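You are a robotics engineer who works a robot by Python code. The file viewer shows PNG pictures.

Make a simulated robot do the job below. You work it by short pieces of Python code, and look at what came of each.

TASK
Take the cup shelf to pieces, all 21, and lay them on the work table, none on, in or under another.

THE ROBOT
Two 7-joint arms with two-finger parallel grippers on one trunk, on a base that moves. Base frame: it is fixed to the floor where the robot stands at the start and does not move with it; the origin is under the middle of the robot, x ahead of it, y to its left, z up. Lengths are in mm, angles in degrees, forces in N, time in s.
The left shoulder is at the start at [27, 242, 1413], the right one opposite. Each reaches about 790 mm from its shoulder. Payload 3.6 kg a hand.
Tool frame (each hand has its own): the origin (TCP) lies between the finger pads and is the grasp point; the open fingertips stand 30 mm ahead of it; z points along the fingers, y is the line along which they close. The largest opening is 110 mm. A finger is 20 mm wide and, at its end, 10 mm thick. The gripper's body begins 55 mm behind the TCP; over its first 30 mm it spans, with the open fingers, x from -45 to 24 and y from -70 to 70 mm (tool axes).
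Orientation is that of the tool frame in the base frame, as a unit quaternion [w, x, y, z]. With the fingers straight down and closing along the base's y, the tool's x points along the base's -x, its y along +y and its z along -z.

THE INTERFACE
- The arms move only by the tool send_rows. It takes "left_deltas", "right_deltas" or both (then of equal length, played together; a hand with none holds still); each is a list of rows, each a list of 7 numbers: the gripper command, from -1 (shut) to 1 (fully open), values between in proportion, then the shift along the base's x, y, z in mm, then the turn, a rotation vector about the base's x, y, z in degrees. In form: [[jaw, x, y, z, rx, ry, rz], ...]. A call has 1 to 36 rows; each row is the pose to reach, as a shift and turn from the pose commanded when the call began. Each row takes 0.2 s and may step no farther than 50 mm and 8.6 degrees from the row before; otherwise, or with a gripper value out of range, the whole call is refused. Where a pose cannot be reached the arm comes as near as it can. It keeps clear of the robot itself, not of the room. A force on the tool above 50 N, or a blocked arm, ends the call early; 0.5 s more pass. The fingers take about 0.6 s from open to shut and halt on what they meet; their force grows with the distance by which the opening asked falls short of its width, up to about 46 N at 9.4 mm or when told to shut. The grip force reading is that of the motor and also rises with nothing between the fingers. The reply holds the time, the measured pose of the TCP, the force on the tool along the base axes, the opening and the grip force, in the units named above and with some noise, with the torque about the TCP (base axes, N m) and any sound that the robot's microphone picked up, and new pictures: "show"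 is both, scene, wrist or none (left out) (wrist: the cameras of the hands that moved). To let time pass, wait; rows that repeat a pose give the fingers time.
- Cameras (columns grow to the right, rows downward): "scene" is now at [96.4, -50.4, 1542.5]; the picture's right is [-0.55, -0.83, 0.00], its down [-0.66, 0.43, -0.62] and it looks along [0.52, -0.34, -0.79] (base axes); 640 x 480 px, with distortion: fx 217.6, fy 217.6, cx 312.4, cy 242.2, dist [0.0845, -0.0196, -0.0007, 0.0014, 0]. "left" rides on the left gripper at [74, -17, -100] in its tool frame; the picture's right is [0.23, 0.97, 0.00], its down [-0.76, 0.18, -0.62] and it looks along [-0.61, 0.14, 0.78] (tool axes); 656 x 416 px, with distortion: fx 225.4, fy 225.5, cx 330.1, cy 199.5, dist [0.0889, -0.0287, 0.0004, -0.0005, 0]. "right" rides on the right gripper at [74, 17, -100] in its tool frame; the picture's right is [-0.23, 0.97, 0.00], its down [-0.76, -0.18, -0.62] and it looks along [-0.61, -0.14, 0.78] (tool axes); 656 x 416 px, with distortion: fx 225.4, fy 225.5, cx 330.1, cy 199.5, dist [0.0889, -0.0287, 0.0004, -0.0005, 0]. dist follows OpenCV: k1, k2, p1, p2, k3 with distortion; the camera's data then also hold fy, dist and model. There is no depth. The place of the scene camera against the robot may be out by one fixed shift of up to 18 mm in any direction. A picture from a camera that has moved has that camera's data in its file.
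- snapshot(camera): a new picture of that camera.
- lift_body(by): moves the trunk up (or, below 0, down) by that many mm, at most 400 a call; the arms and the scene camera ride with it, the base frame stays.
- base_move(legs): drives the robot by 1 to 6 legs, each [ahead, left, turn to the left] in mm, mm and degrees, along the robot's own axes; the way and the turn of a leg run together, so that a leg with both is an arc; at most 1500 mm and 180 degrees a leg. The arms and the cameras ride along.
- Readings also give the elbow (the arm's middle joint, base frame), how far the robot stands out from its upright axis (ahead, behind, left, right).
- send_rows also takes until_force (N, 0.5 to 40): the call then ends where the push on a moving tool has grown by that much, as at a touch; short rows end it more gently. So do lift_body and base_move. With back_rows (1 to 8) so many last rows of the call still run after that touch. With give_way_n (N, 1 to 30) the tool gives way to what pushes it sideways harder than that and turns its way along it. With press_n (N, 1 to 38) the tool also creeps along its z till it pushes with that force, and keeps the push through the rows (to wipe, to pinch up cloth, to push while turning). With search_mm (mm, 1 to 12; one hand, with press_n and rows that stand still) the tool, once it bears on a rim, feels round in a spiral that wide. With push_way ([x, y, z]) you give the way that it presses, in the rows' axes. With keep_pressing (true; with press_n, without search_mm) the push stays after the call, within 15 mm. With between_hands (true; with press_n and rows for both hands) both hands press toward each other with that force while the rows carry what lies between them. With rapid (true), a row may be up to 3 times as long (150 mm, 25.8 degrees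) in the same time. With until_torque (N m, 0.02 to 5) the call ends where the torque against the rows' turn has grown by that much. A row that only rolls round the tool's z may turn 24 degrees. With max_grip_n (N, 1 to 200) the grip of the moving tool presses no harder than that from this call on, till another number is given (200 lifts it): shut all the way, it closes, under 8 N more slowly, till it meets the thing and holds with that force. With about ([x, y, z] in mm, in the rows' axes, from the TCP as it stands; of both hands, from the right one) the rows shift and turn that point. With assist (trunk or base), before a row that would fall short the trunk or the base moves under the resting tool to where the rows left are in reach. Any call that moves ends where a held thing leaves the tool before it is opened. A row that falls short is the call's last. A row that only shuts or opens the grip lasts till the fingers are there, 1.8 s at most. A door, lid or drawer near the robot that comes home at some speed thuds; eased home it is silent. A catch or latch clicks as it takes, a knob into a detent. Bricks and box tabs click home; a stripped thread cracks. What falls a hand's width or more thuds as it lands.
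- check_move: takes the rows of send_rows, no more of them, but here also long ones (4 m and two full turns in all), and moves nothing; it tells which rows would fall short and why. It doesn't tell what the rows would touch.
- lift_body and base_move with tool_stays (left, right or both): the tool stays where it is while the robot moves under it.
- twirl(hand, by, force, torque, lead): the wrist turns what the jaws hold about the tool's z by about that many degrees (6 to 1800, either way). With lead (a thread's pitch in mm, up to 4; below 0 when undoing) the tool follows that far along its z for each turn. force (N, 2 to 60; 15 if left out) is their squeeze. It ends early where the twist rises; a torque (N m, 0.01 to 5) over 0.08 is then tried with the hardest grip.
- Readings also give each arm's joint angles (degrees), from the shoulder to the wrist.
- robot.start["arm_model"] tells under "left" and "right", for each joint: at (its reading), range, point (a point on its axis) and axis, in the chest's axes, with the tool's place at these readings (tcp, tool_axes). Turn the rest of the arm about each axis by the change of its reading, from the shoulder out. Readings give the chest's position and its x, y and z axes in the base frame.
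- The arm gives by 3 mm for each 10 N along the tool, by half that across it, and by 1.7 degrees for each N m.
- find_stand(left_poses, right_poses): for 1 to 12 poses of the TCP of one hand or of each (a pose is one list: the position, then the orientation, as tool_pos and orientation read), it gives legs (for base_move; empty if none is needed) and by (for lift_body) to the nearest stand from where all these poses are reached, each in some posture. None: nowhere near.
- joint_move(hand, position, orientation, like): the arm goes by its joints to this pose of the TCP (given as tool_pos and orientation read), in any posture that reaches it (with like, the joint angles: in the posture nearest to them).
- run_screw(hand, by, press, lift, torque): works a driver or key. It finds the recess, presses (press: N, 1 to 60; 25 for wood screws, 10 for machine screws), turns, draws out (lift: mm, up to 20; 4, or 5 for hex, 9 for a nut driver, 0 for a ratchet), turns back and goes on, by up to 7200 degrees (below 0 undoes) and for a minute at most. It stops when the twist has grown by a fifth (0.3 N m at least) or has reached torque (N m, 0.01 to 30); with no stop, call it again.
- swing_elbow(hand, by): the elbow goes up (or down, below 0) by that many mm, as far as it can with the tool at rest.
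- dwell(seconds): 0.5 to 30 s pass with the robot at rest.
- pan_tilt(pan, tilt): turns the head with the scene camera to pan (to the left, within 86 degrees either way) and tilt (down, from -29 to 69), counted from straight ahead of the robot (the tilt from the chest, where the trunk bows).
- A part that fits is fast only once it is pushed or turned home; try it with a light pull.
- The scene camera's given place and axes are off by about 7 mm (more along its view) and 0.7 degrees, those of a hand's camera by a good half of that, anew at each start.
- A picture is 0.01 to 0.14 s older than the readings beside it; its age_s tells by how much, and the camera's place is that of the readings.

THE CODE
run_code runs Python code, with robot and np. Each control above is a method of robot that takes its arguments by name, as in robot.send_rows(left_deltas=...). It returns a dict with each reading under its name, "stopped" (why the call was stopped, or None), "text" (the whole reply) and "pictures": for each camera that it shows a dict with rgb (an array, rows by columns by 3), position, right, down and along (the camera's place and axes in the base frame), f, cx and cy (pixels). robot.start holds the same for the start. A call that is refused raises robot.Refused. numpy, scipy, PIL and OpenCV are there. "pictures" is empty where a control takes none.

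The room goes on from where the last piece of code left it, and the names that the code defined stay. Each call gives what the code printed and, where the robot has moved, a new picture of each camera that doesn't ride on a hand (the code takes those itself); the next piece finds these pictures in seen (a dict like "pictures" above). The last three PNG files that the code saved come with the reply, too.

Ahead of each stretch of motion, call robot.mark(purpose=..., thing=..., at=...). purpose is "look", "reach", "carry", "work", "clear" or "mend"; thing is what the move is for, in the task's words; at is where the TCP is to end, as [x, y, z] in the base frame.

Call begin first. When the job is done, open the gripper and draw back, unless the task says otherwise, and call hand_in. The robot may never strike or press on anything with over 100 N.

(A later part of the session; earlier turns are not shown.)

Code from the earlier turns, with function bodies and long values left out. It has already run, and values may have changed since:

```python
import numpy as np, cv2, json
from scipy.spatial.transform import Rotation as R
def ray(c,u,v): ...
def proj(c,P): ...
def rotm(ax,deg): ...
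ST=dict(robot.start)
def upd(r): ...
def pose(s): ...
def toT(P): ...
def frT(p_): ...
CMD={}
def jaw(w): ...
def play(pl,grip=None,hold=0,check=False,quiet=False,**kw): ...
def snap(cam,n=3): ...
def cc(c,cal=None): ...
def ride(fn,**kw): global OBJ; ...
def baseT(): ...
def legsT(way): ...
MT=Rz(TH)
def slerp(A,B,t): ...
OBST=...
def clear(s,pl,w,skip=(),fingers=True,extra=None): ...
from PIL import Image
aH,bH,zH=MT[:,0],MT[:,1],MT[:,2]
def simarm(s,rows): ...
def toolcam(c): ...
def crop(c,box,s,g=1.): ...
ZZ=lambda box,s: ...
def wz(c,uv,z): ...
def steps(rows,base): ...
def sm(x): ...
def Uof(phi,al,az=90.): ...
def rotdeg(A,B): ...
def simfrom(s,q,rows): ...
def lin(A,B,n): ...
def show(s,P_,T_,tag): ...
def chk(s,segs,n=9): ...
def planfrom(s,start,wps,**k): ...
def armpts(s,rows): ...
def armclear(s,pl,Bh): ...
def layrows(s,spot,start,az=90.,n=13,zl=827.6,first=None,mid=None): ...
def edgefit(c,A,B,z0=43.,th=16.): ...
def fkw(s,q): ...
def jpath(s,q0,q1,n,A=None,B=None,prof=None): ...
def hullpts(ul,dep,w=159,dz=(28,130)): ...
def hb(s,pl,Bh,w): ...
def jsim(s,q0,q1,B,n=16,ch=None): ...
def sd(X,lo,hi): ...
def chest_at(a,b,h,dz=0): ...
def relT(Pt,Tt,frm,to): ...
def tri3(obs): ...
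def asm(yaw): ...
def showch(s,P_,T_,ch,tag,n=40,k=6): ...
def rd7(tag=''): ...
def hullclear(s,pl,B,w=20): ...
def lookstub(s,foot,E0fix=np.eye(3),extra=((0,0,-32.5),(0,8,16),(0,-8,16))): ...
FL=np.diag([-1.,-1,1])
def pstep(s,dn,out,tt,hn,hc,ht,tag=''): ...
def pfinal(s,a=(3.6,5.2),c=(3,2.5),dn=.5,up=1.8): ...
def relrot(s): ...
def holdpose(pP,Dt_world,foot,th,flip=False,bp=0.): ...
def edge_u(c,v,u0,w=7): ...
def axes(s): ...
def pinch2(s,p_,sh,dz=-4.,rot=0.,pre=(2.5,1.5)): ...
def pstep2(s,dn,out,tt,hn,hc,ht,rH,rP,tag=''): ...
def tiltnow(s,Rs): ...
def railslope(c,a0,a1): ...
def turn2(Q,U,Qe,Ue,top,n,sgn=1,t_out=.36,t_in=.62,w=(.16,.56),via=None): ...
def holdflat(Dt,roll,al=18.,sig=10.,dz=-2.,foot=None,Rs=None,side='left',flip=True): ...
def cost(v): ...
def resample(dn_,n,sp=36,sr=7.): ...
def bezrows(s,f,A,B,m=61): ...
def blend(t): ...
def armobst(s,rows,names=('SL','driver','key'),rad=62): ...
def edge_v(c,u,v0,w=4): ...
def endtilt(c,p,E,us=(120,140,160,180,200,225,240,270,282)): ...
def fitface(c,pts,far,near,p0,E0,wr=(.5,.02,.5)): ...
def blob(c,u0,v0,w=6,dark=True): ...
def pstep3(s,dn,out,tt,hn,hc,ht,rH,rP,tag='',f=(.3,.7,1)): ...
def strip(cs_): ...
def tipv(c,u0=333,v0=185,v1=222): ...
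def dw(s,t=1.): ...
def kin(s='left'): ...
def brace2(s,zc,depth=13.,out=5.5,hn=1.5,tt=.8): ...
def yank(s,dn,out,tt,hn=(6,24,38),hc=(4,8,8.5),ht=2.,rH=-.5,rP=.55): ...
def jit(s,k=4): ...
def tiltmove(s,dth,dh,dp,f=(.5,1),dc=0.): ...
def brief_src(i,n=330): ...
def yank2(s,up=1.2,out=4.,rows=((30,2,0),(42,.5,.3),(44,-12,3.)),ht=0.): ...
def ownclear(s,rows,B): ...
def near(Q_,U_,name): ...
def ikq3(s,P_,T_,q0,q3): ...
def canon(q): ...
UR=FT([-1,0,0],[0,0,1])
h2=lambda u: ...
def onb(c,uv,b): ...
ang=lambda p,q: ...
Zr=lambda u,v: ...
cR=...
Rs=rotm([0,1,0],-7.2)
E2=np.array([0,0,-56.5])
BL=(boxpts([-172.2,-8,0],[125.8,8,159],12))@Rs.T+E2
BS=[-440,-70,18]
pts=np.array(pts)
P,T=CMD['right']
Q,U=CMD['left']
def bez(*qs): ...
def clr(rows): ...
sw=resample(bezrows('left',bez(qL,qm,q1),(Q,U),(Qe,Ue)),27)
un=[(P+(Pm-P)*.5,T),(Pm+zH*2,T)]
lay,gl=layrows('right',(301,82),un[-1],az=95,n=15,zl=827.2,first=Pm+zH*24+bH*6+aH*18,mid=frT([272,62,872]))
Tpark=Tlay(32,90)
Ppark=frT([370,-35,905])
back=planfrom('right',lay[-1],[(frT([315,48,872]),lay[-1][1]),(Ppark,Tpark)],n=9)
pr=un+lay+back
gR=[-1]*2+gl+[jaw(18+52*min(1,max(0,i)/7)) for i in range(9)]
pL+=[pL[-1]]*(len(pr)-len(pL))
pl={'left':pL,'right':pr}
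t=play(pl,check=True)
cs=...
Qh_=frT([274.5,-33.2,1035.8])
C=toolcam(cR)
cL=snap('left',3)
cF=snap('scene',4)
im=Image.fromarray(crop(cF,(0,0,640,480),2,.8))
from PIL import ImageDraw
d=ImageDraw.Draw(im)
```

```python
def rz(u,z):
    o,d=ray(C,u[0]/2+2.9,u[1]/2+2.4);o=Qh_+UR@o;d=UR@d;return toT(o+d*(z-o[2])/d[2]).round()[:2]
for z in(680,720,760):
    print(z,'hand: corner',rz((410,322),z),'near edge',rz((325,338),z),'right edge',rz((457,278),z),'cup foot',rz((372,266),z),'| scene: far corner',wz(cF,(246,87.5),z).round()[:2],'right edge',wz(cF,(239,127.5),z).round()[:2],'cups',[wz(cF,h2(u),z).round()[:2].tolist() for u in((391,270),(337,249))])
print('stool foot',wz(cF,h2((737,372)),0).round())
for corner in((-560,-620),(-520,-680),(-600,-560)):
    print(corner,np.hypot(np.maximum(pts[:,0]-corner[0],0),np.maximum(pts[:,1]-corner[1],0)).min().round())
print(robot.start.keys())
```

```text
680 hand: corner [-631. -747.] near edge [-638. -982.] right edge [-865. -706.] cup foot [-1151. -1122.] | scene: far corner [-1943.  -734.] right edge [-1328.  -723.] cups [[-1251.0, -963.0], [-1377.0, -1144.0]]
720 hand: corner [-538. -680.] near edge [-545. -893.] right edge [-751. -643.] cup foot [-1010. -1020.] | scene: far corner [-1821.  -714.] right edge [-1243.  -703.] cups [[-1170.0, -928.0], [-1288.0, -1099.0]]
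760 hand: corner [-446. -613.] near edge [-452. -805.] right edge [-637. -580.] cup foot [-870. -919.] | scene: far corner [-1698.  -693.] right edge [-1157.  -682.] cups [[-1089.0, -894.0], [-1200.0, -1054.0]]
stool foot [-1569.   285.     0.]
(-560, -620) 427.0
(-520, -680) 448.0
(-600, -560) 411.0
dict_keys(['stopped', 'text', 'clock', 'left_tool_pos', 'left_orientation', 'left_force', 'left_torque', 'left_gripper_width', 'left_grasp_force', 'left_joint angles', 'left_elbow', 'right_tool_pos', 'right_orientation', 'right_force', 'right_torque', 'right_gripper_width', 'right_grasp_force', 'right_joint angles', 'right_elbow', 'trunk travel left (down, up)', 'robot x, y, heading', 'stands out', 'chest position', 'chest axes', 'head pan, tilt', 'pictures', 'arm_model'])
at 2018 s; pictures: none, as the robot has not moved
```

```python
robot.mark(purpose='carry',thing='lower board',at=frT([-150,372,900]).round().tolist())
r=upd(robot.pan_tilt(pan=12,tilt=45))
r=ride(robot.base_move,legs=legsT([BS]));print(r['stopped'],baseT(),[l for l in r['text'].split('\n') if 'sound' in l or 'bump' in l]);rd7()
cs=snap('scene',6);Image.fromarray(crop(cs,(130,120,530,400),3,.8)).save('s.png')
cL=snap('left',4);Image.fromarray(crop(cL,(0,0,656,416),2,.8)).save('a.png')
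```

```text
t=2024.6 stopped=None
L p=[308.8, -333.2, 898.0] F=[0.0, -0.8, -5.3] M=[0.16, 0.13, 0.05] w=16.0 g=46.0 q=[25, 72, -79, 114, -62, -70, 67]
R p=[347.6, -846.7, 904.5] F=[-0.5, -0.4, 0.4] M=[0.01, 0.02, 0.0] w=69.9 g=0.1 q=[78, 46, -122, 133, 24, -105, -34]
stops so far: 5, the hardest at 78 N
cut short: leg 1
[-87.8, -683.4, 3.3] [-41.7, -679.8, 1218.7] [455.0, 303.0, 598.0, 522.0]
None [np.float64(-439.080101938323), np.float64(-80.90527845469589), np.float64(18.678986258854422)] []
 2024.6 R [-0.4 -0.5  0.4] [0.   0.02 0.  ] L [ 0.2 -0.8 -5.3] [0.12 0.17 0.05] pR [  24.1 -122.7  904.5] pL [-149.7  362.   898. ] w 16.0 69.9
at 2025 s; pictures: scene, s.png, a.png
```

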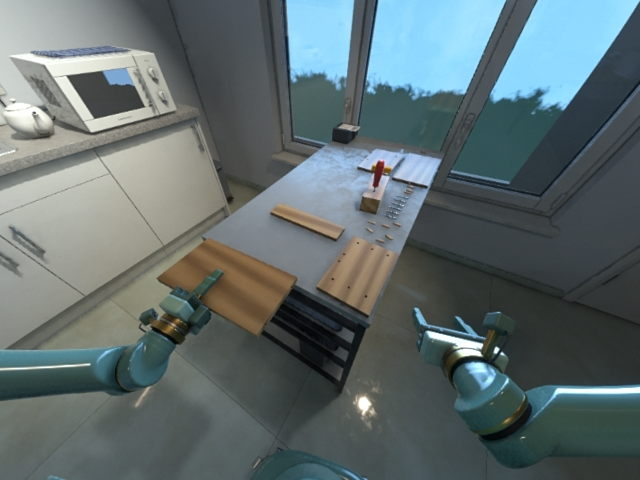

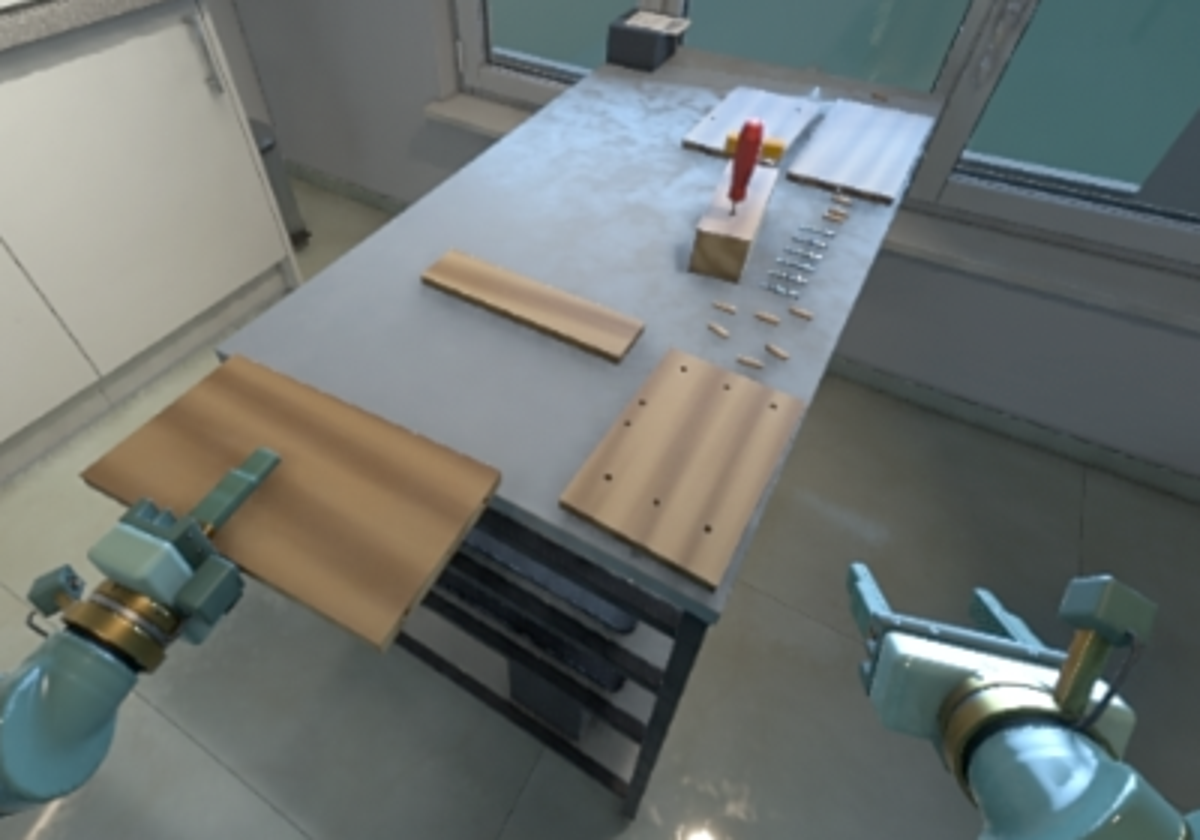

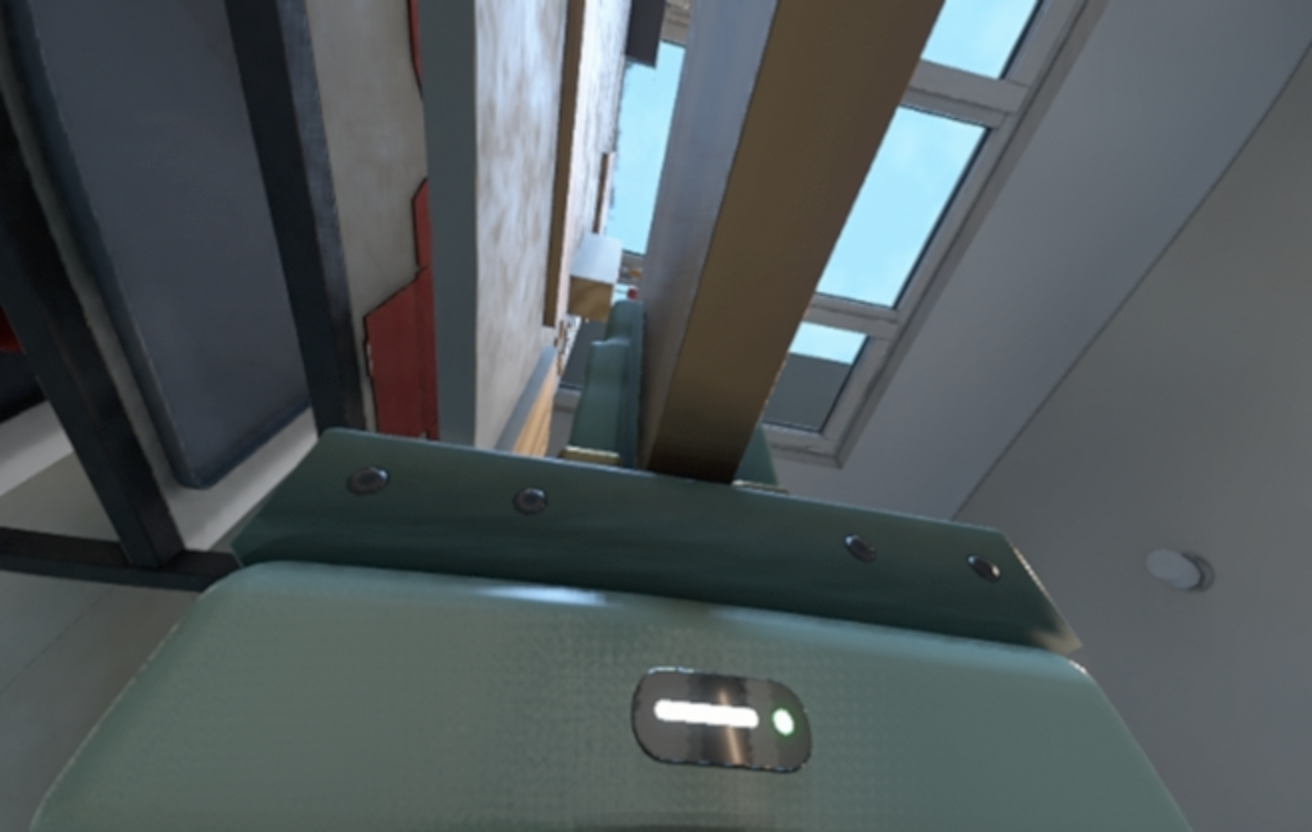

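```python
print([l for l in r['text'].split('\n') if not l.startswith(('left','right','chest','head'))])
Z3=ZZ((130,120),3)
print('table',[wz(cs,Z3(*u),801).round().tolist() for u in((217,350),(720,612),(505,503))])
print('SL',[wz(cs,Z3(*u),817).round().tolist() for u in((560,500),(713,583),(673,348),(803,403))])
print('rail',[wz(cs,Z3(*u),817).round().tolist() for u in((422,275),(620,355),(455,250),(645,323))])
print('board',[wz(cs,Z3(*u),906).round().tolist() for u in((82,472),(236,355),(500,472),(380,643))])
Qm,Um=pose('left');print('board kin',[toT(Qm+Um@(Rs@np.array([x,8,z])+E2)).round().tolist() for x,z in((125.8,0),(125.8,159),(-172.2,159),(-172.2,0))],(MT.T@Um).round(3))
print('fingertip seen',wz(cs,Z3(272,452),916).round(),toT(Qm+Um@np.array([0,18,30.])).round())
print('hand cam: edge top',[wz(cL,h2(u),801).round(1).tolist() for u in((474,5),(476,220),(476,440))],'bottom',[wz(cL,h2(u),779).round(1).tolist() for u in((417,5),(429,220),(440,435))],'rail',[wz(cL,h2(u),801).round(1).tolist() for u in((566,5),(543,322))])
Image.fromarray(crop(cs,(150,220,390,350),6,.8)).save('s.png')
```

```text
['clock: 2024.6', 'trunk travel left (down, up): [-332.0, 431.0]', 'robot x, y, heading: [-87.8, -683.4, 3.3]', 'stands out: [455.0, 303.0, 598.0, 522.0]', 'stops so far: 5, the hardest at 78 N', 'cut short: leg 1']
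table [[-8.0, 628.0, 801.0], [-1.0, -3.0, 801.0], [-8.0, 215.0, 801.0]]
SL [[14.0, 166.0, 817.0], [11.0, 11.0, 817.0], [265.0, 158.0, 817.0], [258.0, 4.0, 817.0]]
rail [[219.0, 500.0, 817.0], [222.0, 206.0, 817.0], [288.0, 496.0, 817.0], [288.0, 205.0, 817.0]]
board [[-211.0, 483.0, 906.0], [-57.0, 488.0, 906.0], [-39.0, 194.0, 906.0], [-195.0, 186.0, 906.0]]
board kin [[-207.0, 480.0, 907.0], [-48.0, 482.0, 906.0], [-44.0, 184.0, 904.0], [-203.0, 182.0, 906.0]] [[-0.14  0.01  0.99]
 [ 0.99 -0.    0.14]
 [ 0.01  1.   -0.01]]
fingertip seen [-125.  362.  916.] [-120.  366.  916.]
hand cam: edge top [[-0.5, 448.4, 801.0], [-1.6, 361.5, 801.0], [0.2, 211.9, 801.0]] bottom [[-3.7, 442.5, 779.0], [-5.5, 356.9, 779.0], [-4.1, 215.2, 779.0]] rail [[227.6, 484.1, 801.0], [229.6, 209.2, 801.0]]
at 2025 s; pictures: s.png
```

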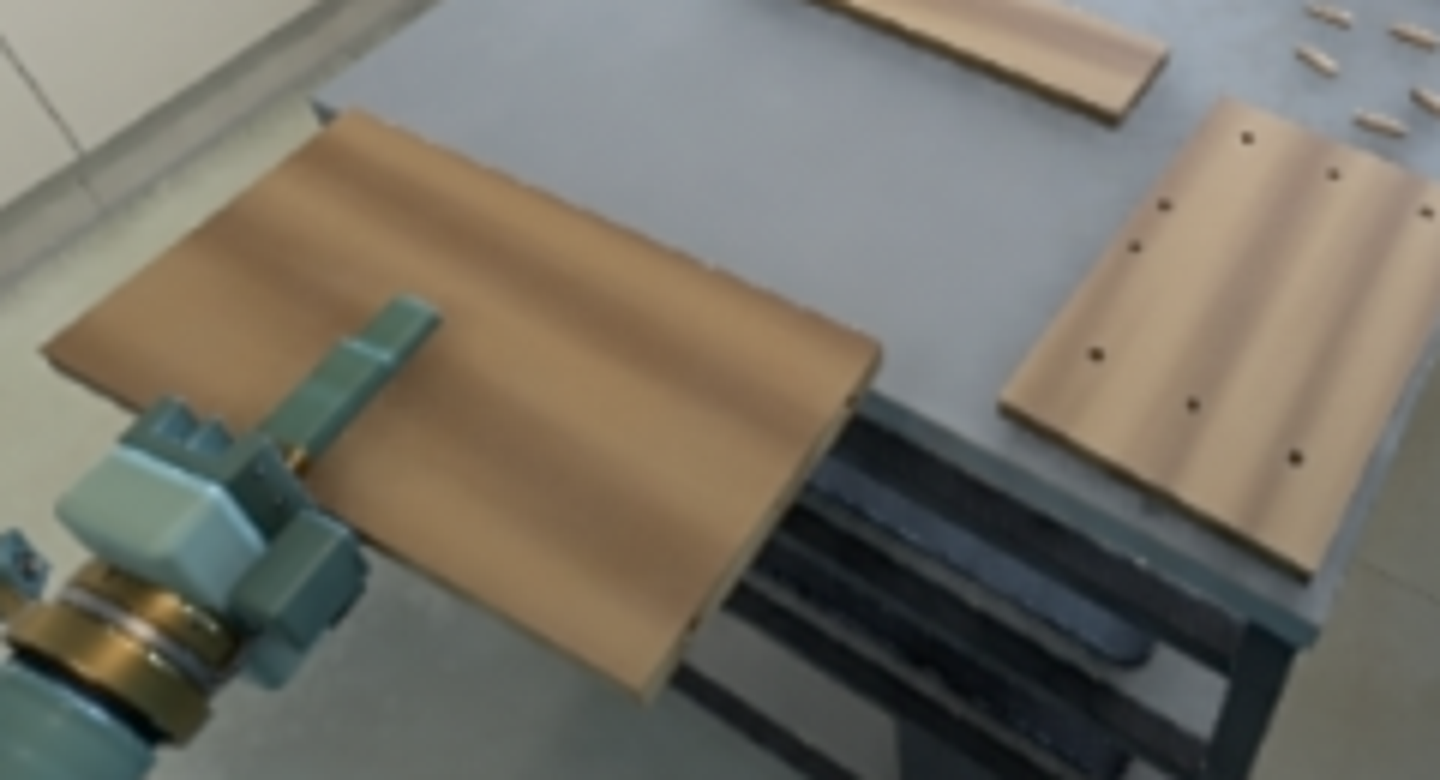

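```python
Q,U=CMD['left'];Qm,Um=pose('left');print((Q-Qm)@MT,np.degrees(R.from_matrix(Um@U.T).as_rotvec())@MT)
US=Uof(0,0,5.8)@FL
Pset=frT([-38,385,810.6])
rows=planfrom('left',(Q,U),[(frT([-75,380,872]),slerp(U,US,.9)),(frT([-39,385,832]),US),(Pset,US)],n=13)
OBST['table']=([-3,0,779],[1180,630,801])
t=play({'left':rows},check=True);print(t,clear('left',rows,16),clear('left',rows[:-3],16,extra=BL),simarm('left',rows)[-1][0].round(),steps(rows,(Q,U)))
if 'short' not in t:
    F0=np.array(ST['left_force']);M0=np.array(ST['left_torque'])
    robot.mark(purpose='carry',thing='lower board',at=Pset.round().tolist())
    r=play({'left':rows},hold=1,quiet=True);print(r['stopped'],'short' in r['text']);rd7();print((MT.T@pose('left')[1]).round(3))
    cs=snap('scene',5);Image.fromarray(crop(cs,(180,200,390,350),6,.8)).save('s.png')
    cL=snap('left',4);Image.fromarray(crop(cL,(180,0,480,260),4,.7)).save('a.png')
```

```text
[-0.   0.6  1.8] [0.24 0.52 0.05]
every row is in reach {'table': (4, 11), 'shelves': (15, 12)} {'table': (18, 9), 'SLflat': (32, 9)} [ 36.  50. -81.  77. -75. -58.  81.] (15, np.float64(0.3))
None False
 2027.6 R [-0.   0.1 -0.8] [ 0.03 -0.01 -0.02] L [-0.4  0.5 -4.1] [0.07 0.02 0.01] pR [  23.9 -122.2  904.8] pL [-40.1 384.1 808.8] w 16.0 69.9
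[[-0.1   0.01  0.99]
 [ 0.99 -0.    0.1 ]
 [ 0.    1.   -0.01]]
at 2028 s; pictures: scene, s.png, a.png
```

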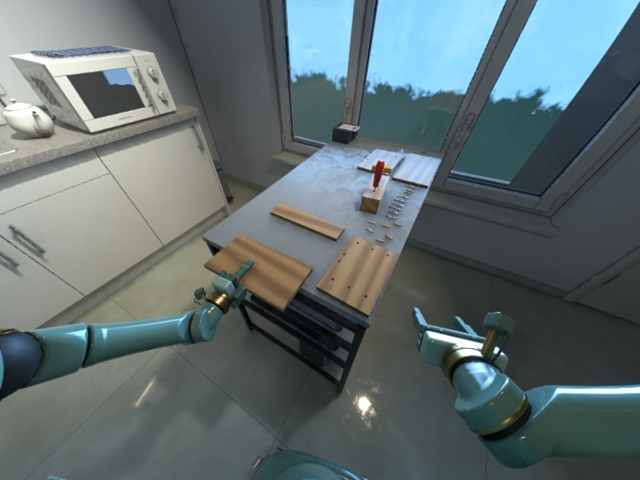

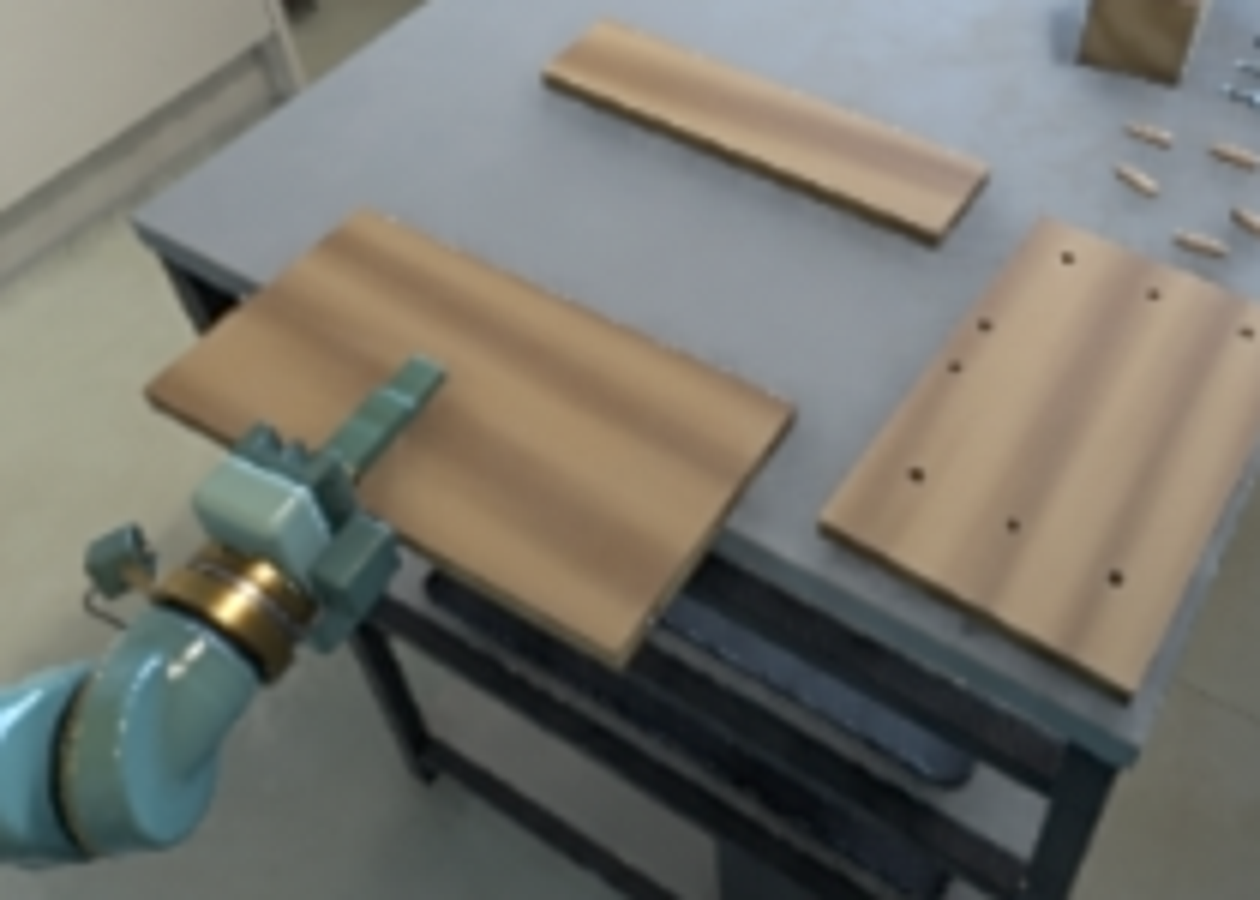

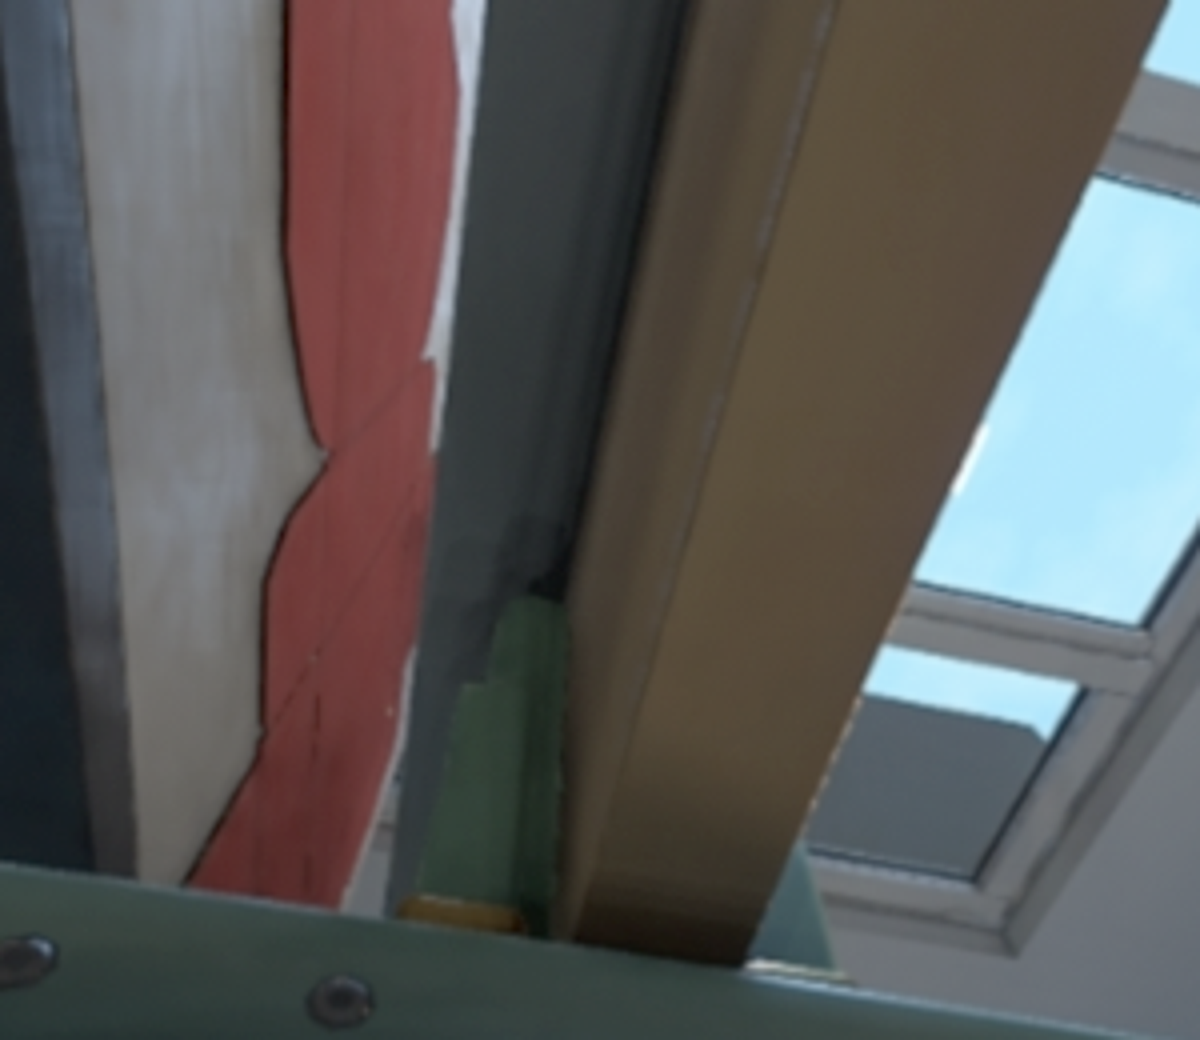

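```python
P0=CMD['left'][0].copy();Pb=P0-aH*55-bH*18-zH*1.3
rows=[(P0-zH*.8,US),(P0-zH*1.3,US)]+[(P0-zH*1.3+(Pb-P0+zH*1.3)*t,US) for t in(.06,.25,.55,.82,.96,1)]
robot.mark(purpose='reach',thing='lower board',at=Pb.round().tolist())
r=play({'left':rows},grip={'left':[jaw(21.5)]*8},quiet=True);print(r['stopped'],'short' in r['text'],[l for l in r['text'].split('\n') if 'sound' in l]);rd7()
cs=snap('scene',5);Image.fromarray(crop(cs,(180,200,390,350),6,.8)).save('s.png')
cL=snap('left',4);Image.fromarray(crop(cL,(180,0,480,260),4,.7)).save('a.png')
```

```text
None False []
 2029.8 R [-0.1 -0.2 -0.6] [ 0.04 -0.03  0.01] L [-0.6  0.3 -0.9] [-0.03 -0.03  0.  ] pR [  23.8 -122.4  904.8] pL [-95.7 366.9 807.6] w 21.8 69.9
at 2030 s; pictures: scene, s.png, a.png
```

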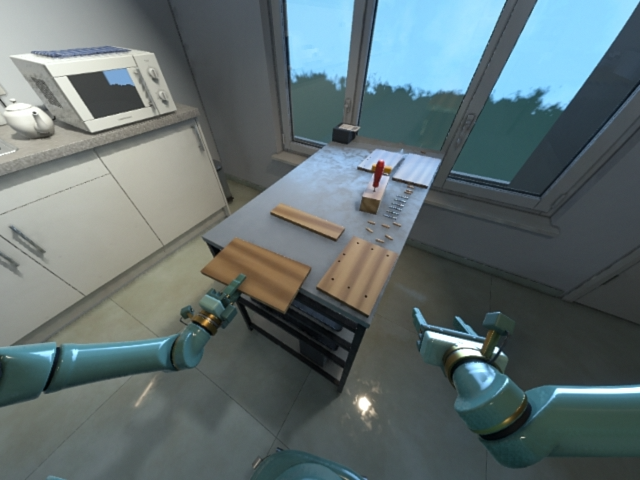

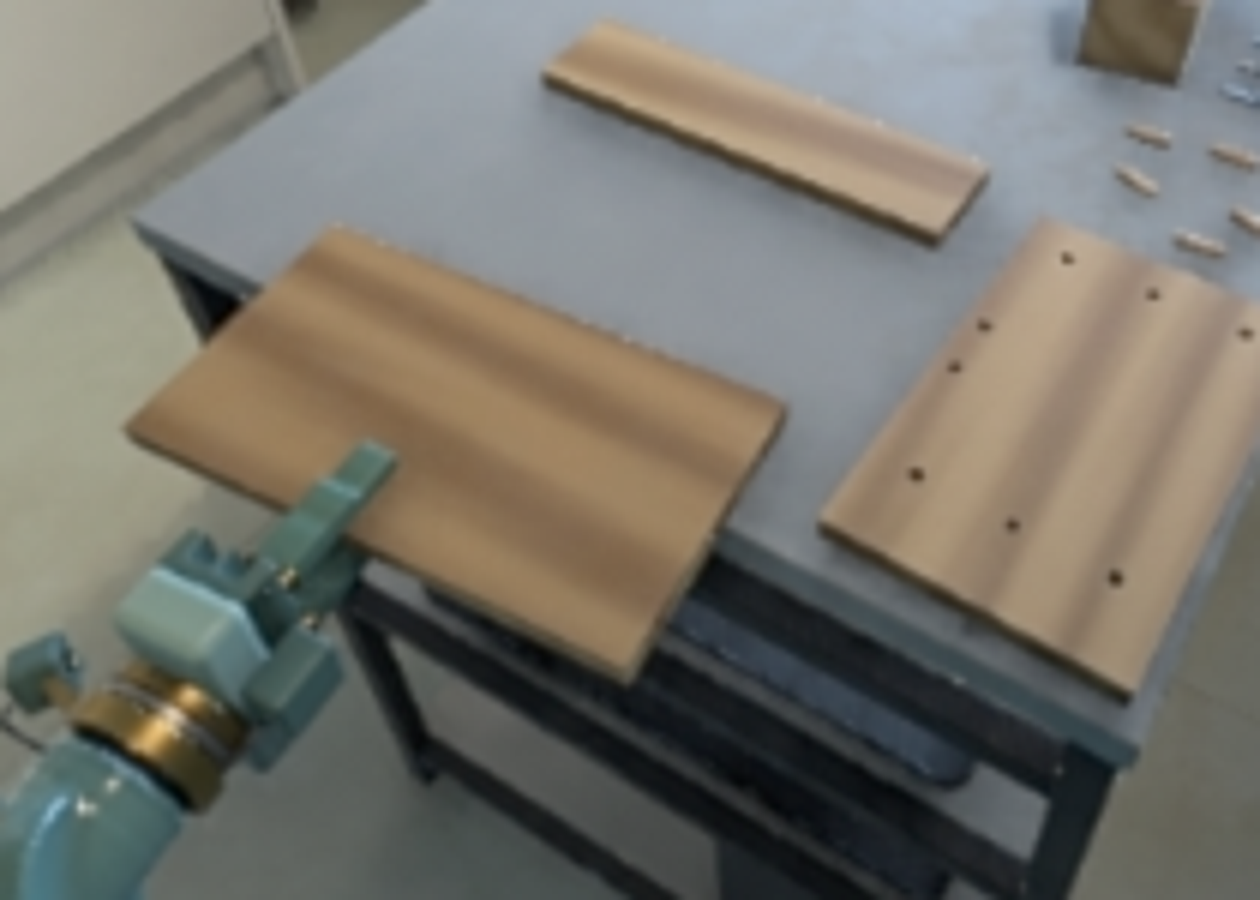

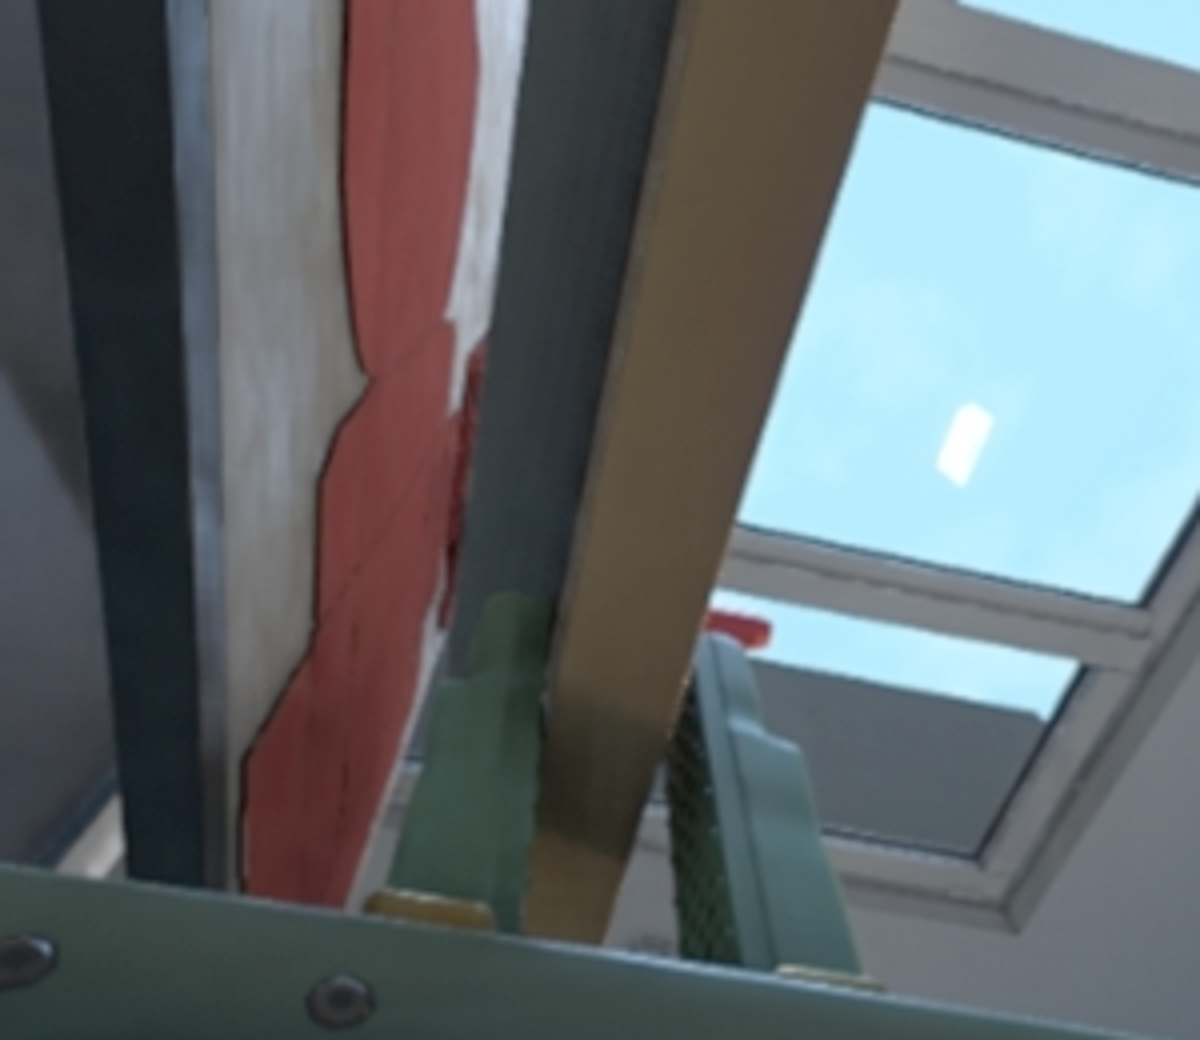

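```python
Z6=ZZ((180,200),6);X=[wz(cs,Z6(*u),z) for u,z in(((124,428),814),((334,226),819),((789,403),819),((628,672),814))];print(np.round(X))
ang2=lambda p,q:np.degrees(np.arctan2(p[0]-q[0],q[1]-p[1]))
rot_=(ang2(X[3],X[0])+ang2(X[2],X[1]))/2-.6;print('turn',rot_)
P0=CMD['left'][0].copy();P1=P0+zH*2.;U1=rotm(zH,-rot_)@US;P2=frT([-37,369,811.3])
rows=[(P0+zH,US),(P1,US),(P1,US)]+[(P1+(P2-P1)*t,slerp(US,U1,min(1,t*1.2))) for t in(.06,.25,.55,.82,.96,1)]
print(clear('left',rows,16))
if abs(rot_)<7:
    robot.mark(purpose='carry',thing='lower board',at=P2.round().tolist())
    r=play({'left':rows},grip={'left':[jaw(15),-1,-1]},quiet=True);print(r['stopped'],'short' in r['text'],[l for l in r['text'].split('\n') if 'sound' in l]);rd7()
    cs=snap('scene',5);Image.fromarray(crop(cs,(180,200,390,350),6,.8)).save('s.png')
```

```text
[[-119.  496.  814.]
 [  38.  509.  819.]
 [  65.  215.  819.]
 [ -95.  201.  814.]]
turn 4.2718925051789505
{'table': (4, 8), 'shelves': (16, 8)}
None False []
 2031.9 R [ 0.2 -1.1  0.1] [-0.05 -0.01 -0.03] L [-0.1  0.2 -0.6] [-0.05 -0.07  0.  ] pR [  23.8 -122.3  904.8] pL [-39.2 368.7 809.3] w 15.5 69.9
at 2032 s; pictures: scene, s.png
```

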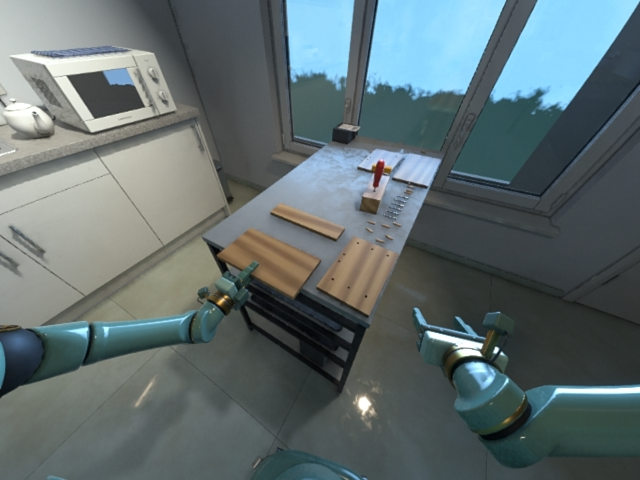

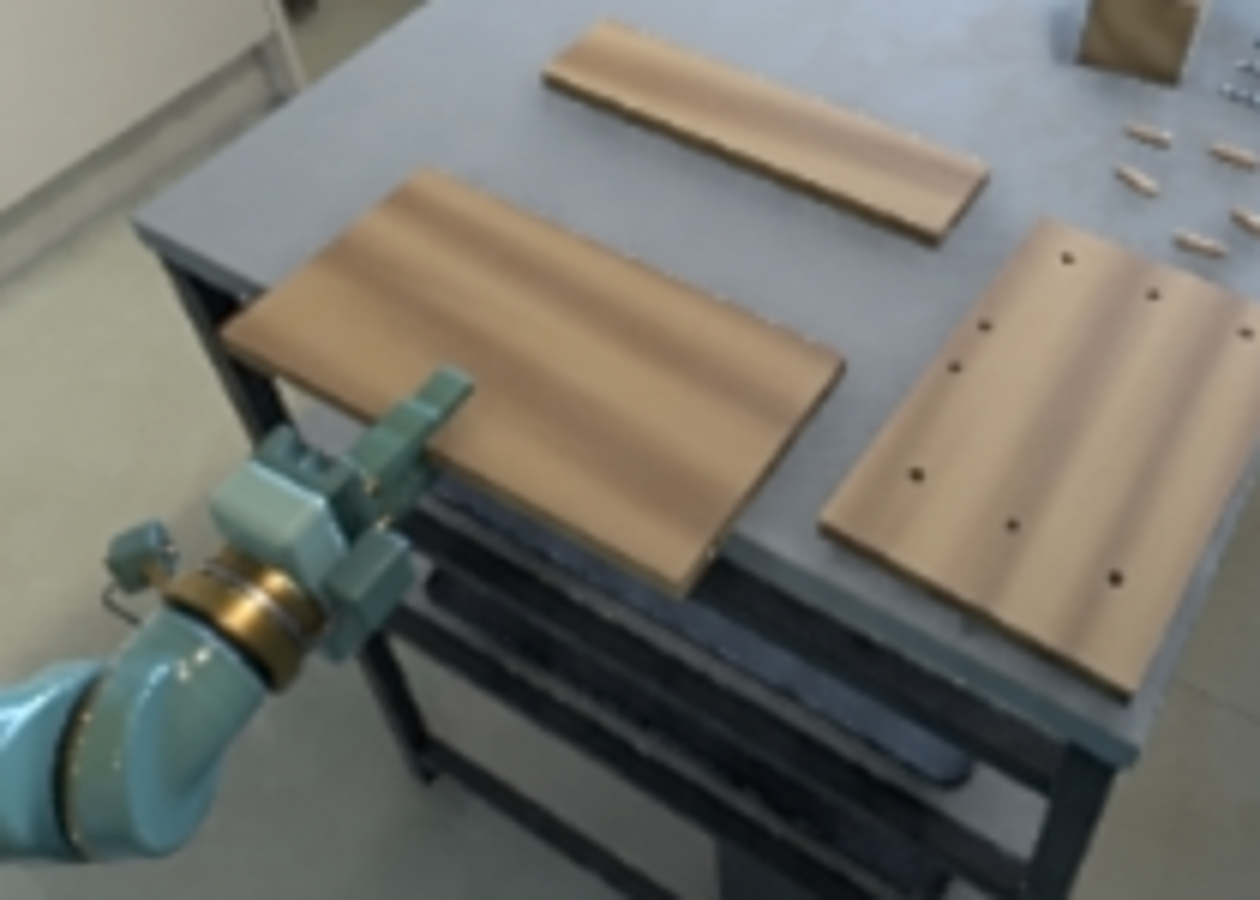

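```python
X=[wz(cs,Z6(*u),817) for u in((222,331),(426,166),(845,360),(685,585))];print(np.round(X),'tip',wz(cs,Z6(459,374),827).round(),toT(pose('left')[0]+pose('left')[1]@np.array([0,18,30.])).round())
bias=toT(pose('left')[0]+pose('left')[1]@np.array([0,18,30.]))-wz(cs,Z6(459,374),827);e2=(X[0][0]+X[3][0])/2+bias[0];bc=np.mean([x[1] for x in X])+bias[1];print(e2,bc)
P0=CMD['left'][0].copy();Up=Uof(0,0,.5)@FL;ao=e2-9-30+1.5
Pout=frT([ao,bc+2,810.6]);Pz=frT([ao-1,bc,818.6]);Pe=frT([-17.5,bc,818.6])
rowsA=[(P0-zH*.5,U1),(P0-zH*.7,U1)]+[(P0-zH*.7+(Pout-P0+zH*.7)*t,slerp(U1,Up,t)) for t in(.1,.4,.75,.95,1)]
rowsB=[(Pout+(Pz-Pout)*t,Up) for t in(.3,.75,1)]+[(Pz+(Pe-Pz)*t,Up) for t in(.06,.18,.38,.6,.8,.94,1,1)]
t=play({'left':rowsA+rowsB},check=True);print(t,clear('left',rowsA,26),clear('left',rowsB,0))
if 'short' not in t and -62<e2<-38:
    robot.mark(purpose='clear',thing='lower board',at=Pout.round().tolist())
    r=play({'left':rowsA},grip={'left':[jaw(24),jaw(27)]},quiet=True);print(r['stopped'],[l for l in r['text'].split('\n') if 'sound' in l]);rd7()
    cs1=snap('scene',4);Image.fromarray(crop(cs1,(180,200,390,350),6,.8)).save('s.png');cL=snap('left',4);Image.fromarray(crop(cL,(180,0,480,260),4,.7)).save('a.png')
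```

```text
[[-50. 503. 817.]
 [107. 502. 817.]
 [107. 206. 817.]
 [-49. 202. 817.]] tip [-13. 368. 827.] [ -9. 370. 827.]
-45.49060886141846 354.83705263966766
every row is in reach {'table': (4, 1), 'shelves': (11, 1)} {'table': (5, 10), 'shelves': (25, 10)}
None []
 2033.9 R [-0.1  0.2  0.4] [0.02 0.01 0.03] L [-0.6  0.8  0. ] [ 0.01  0.01 -0.01] pR [  23.9 -122.5  904.8] pL [-85.6 357.7 808. ] w 26.4 69.9
at 2034 s; pictures: scene, s.png, a.png
```

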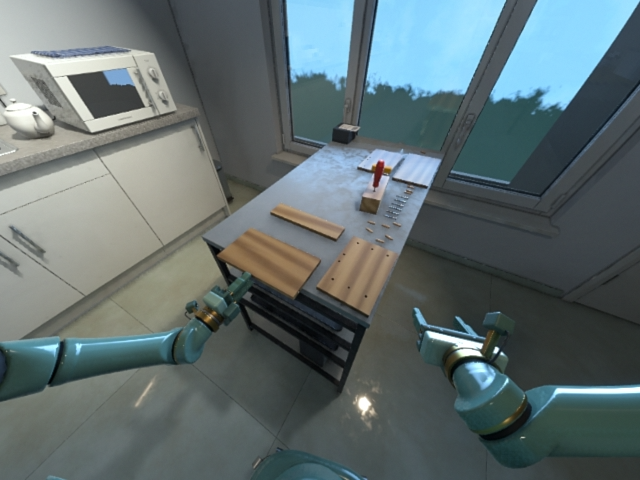

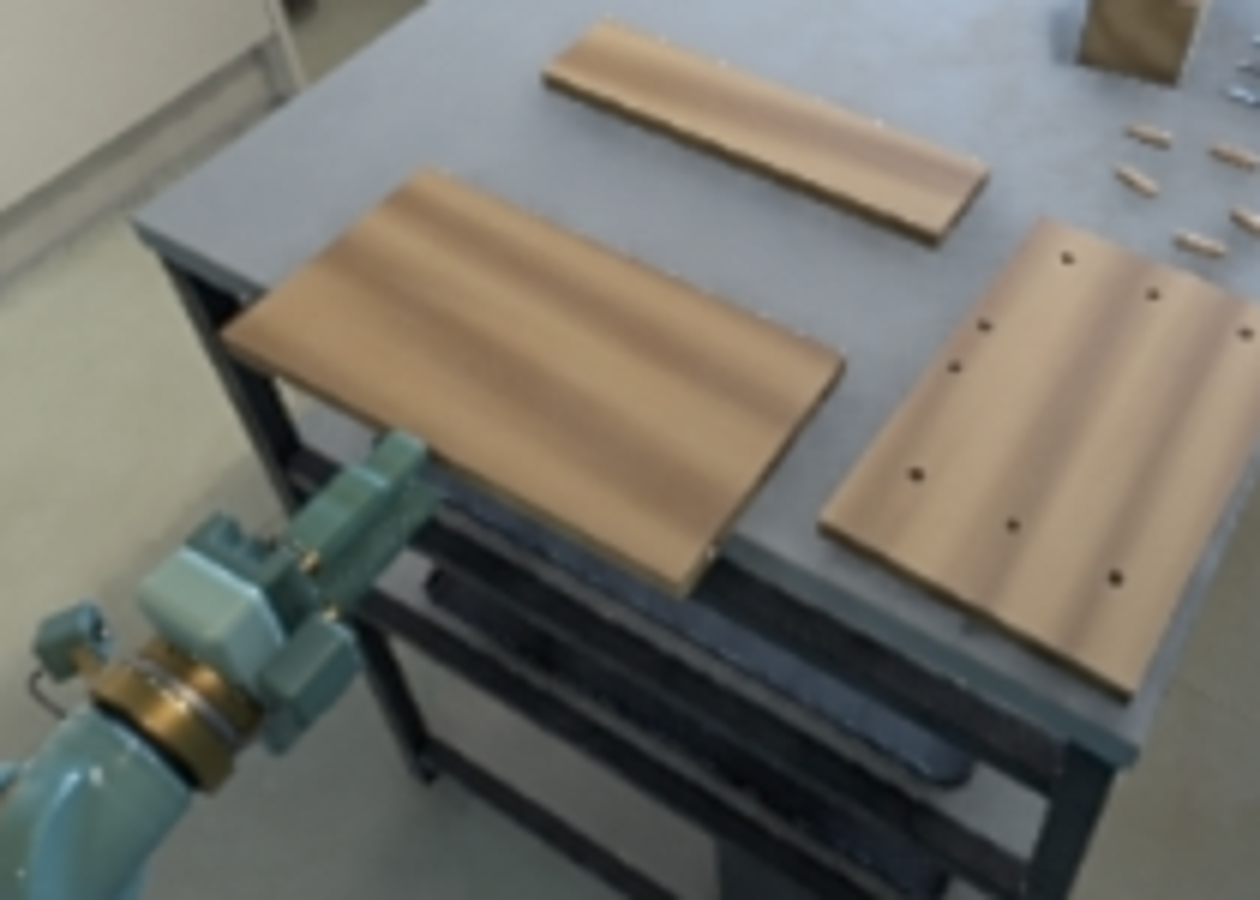

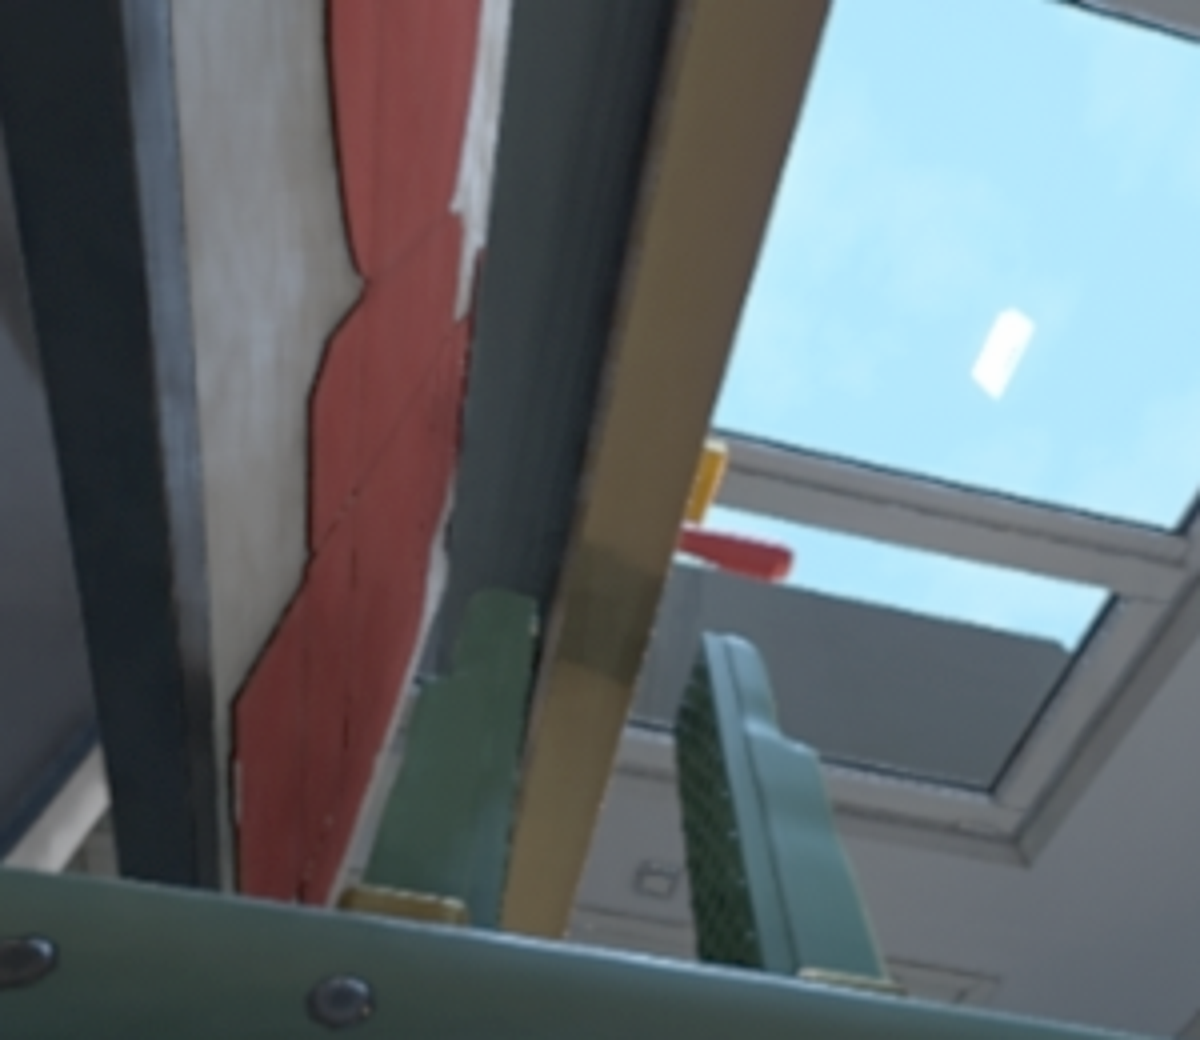

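```python
print('tip',wz(cs1,Z6(416,438),831.3).round(1),'edge',[wz(cs1,Z6(*u),817).round(1).tolist() for u in((222,331),(480,472),(685,585))])
Z4=ZZ((180,0),4);edgefit(cL,[Z4(682,0),Z4(580,500),Z4(498,925)],[Z4(832,0),Z4(693,500),Z4(567,935)],z0=36.)
print([wz(cL,Z4(*u),z).round(1).tolist() for u,z in(((682,0),801),((580,500),801),((832,0),817),((693,500),817),((567,935),817))])
Image.fromarray(crop(cs1,(230,258,270,292),24,.7)).save('s.png');Image.fromarray(crop(cL,(290,120,380,200),12,.5)).save('a.png')
```

```text
tip [-56.6 355.7 831.3] edge [[-50.1, 502.7, 817.0], [-49.5, 324.4, 817.0], [-48.6, 202.2, 817.0]]
32.0 x [ 82.  27. -67.] y [-9.  -8.9 -7.1] [6.7 7.5 7.9] th [15.8 16.4 15. ] mid [-1.2 -0.7  0.4]
36.0 x [ 82.  25. -72.] y [-8.8 -8.6 -6.8] [7.4 8.3 8.7] th [16.2 16.9 15.5] mid [-0.7 -0.2  0.9]
40.0 x [ 82.  24. -76.] y [-8.6 -8.4 -6.5] [8.1 9.  9.4] th [16.7 17.4 15.9] mid [-0.2  0.3  1.4]
[[-10.0, 442.0, 801.0], [-9.3, 368.7, 801.0], [-40.4, 444.3, 817.0], [-43.9, 385.3, 817.0], [-43.1, 281.0, 817.0]]
at 2034 s; pictures: s.png, a.png
```

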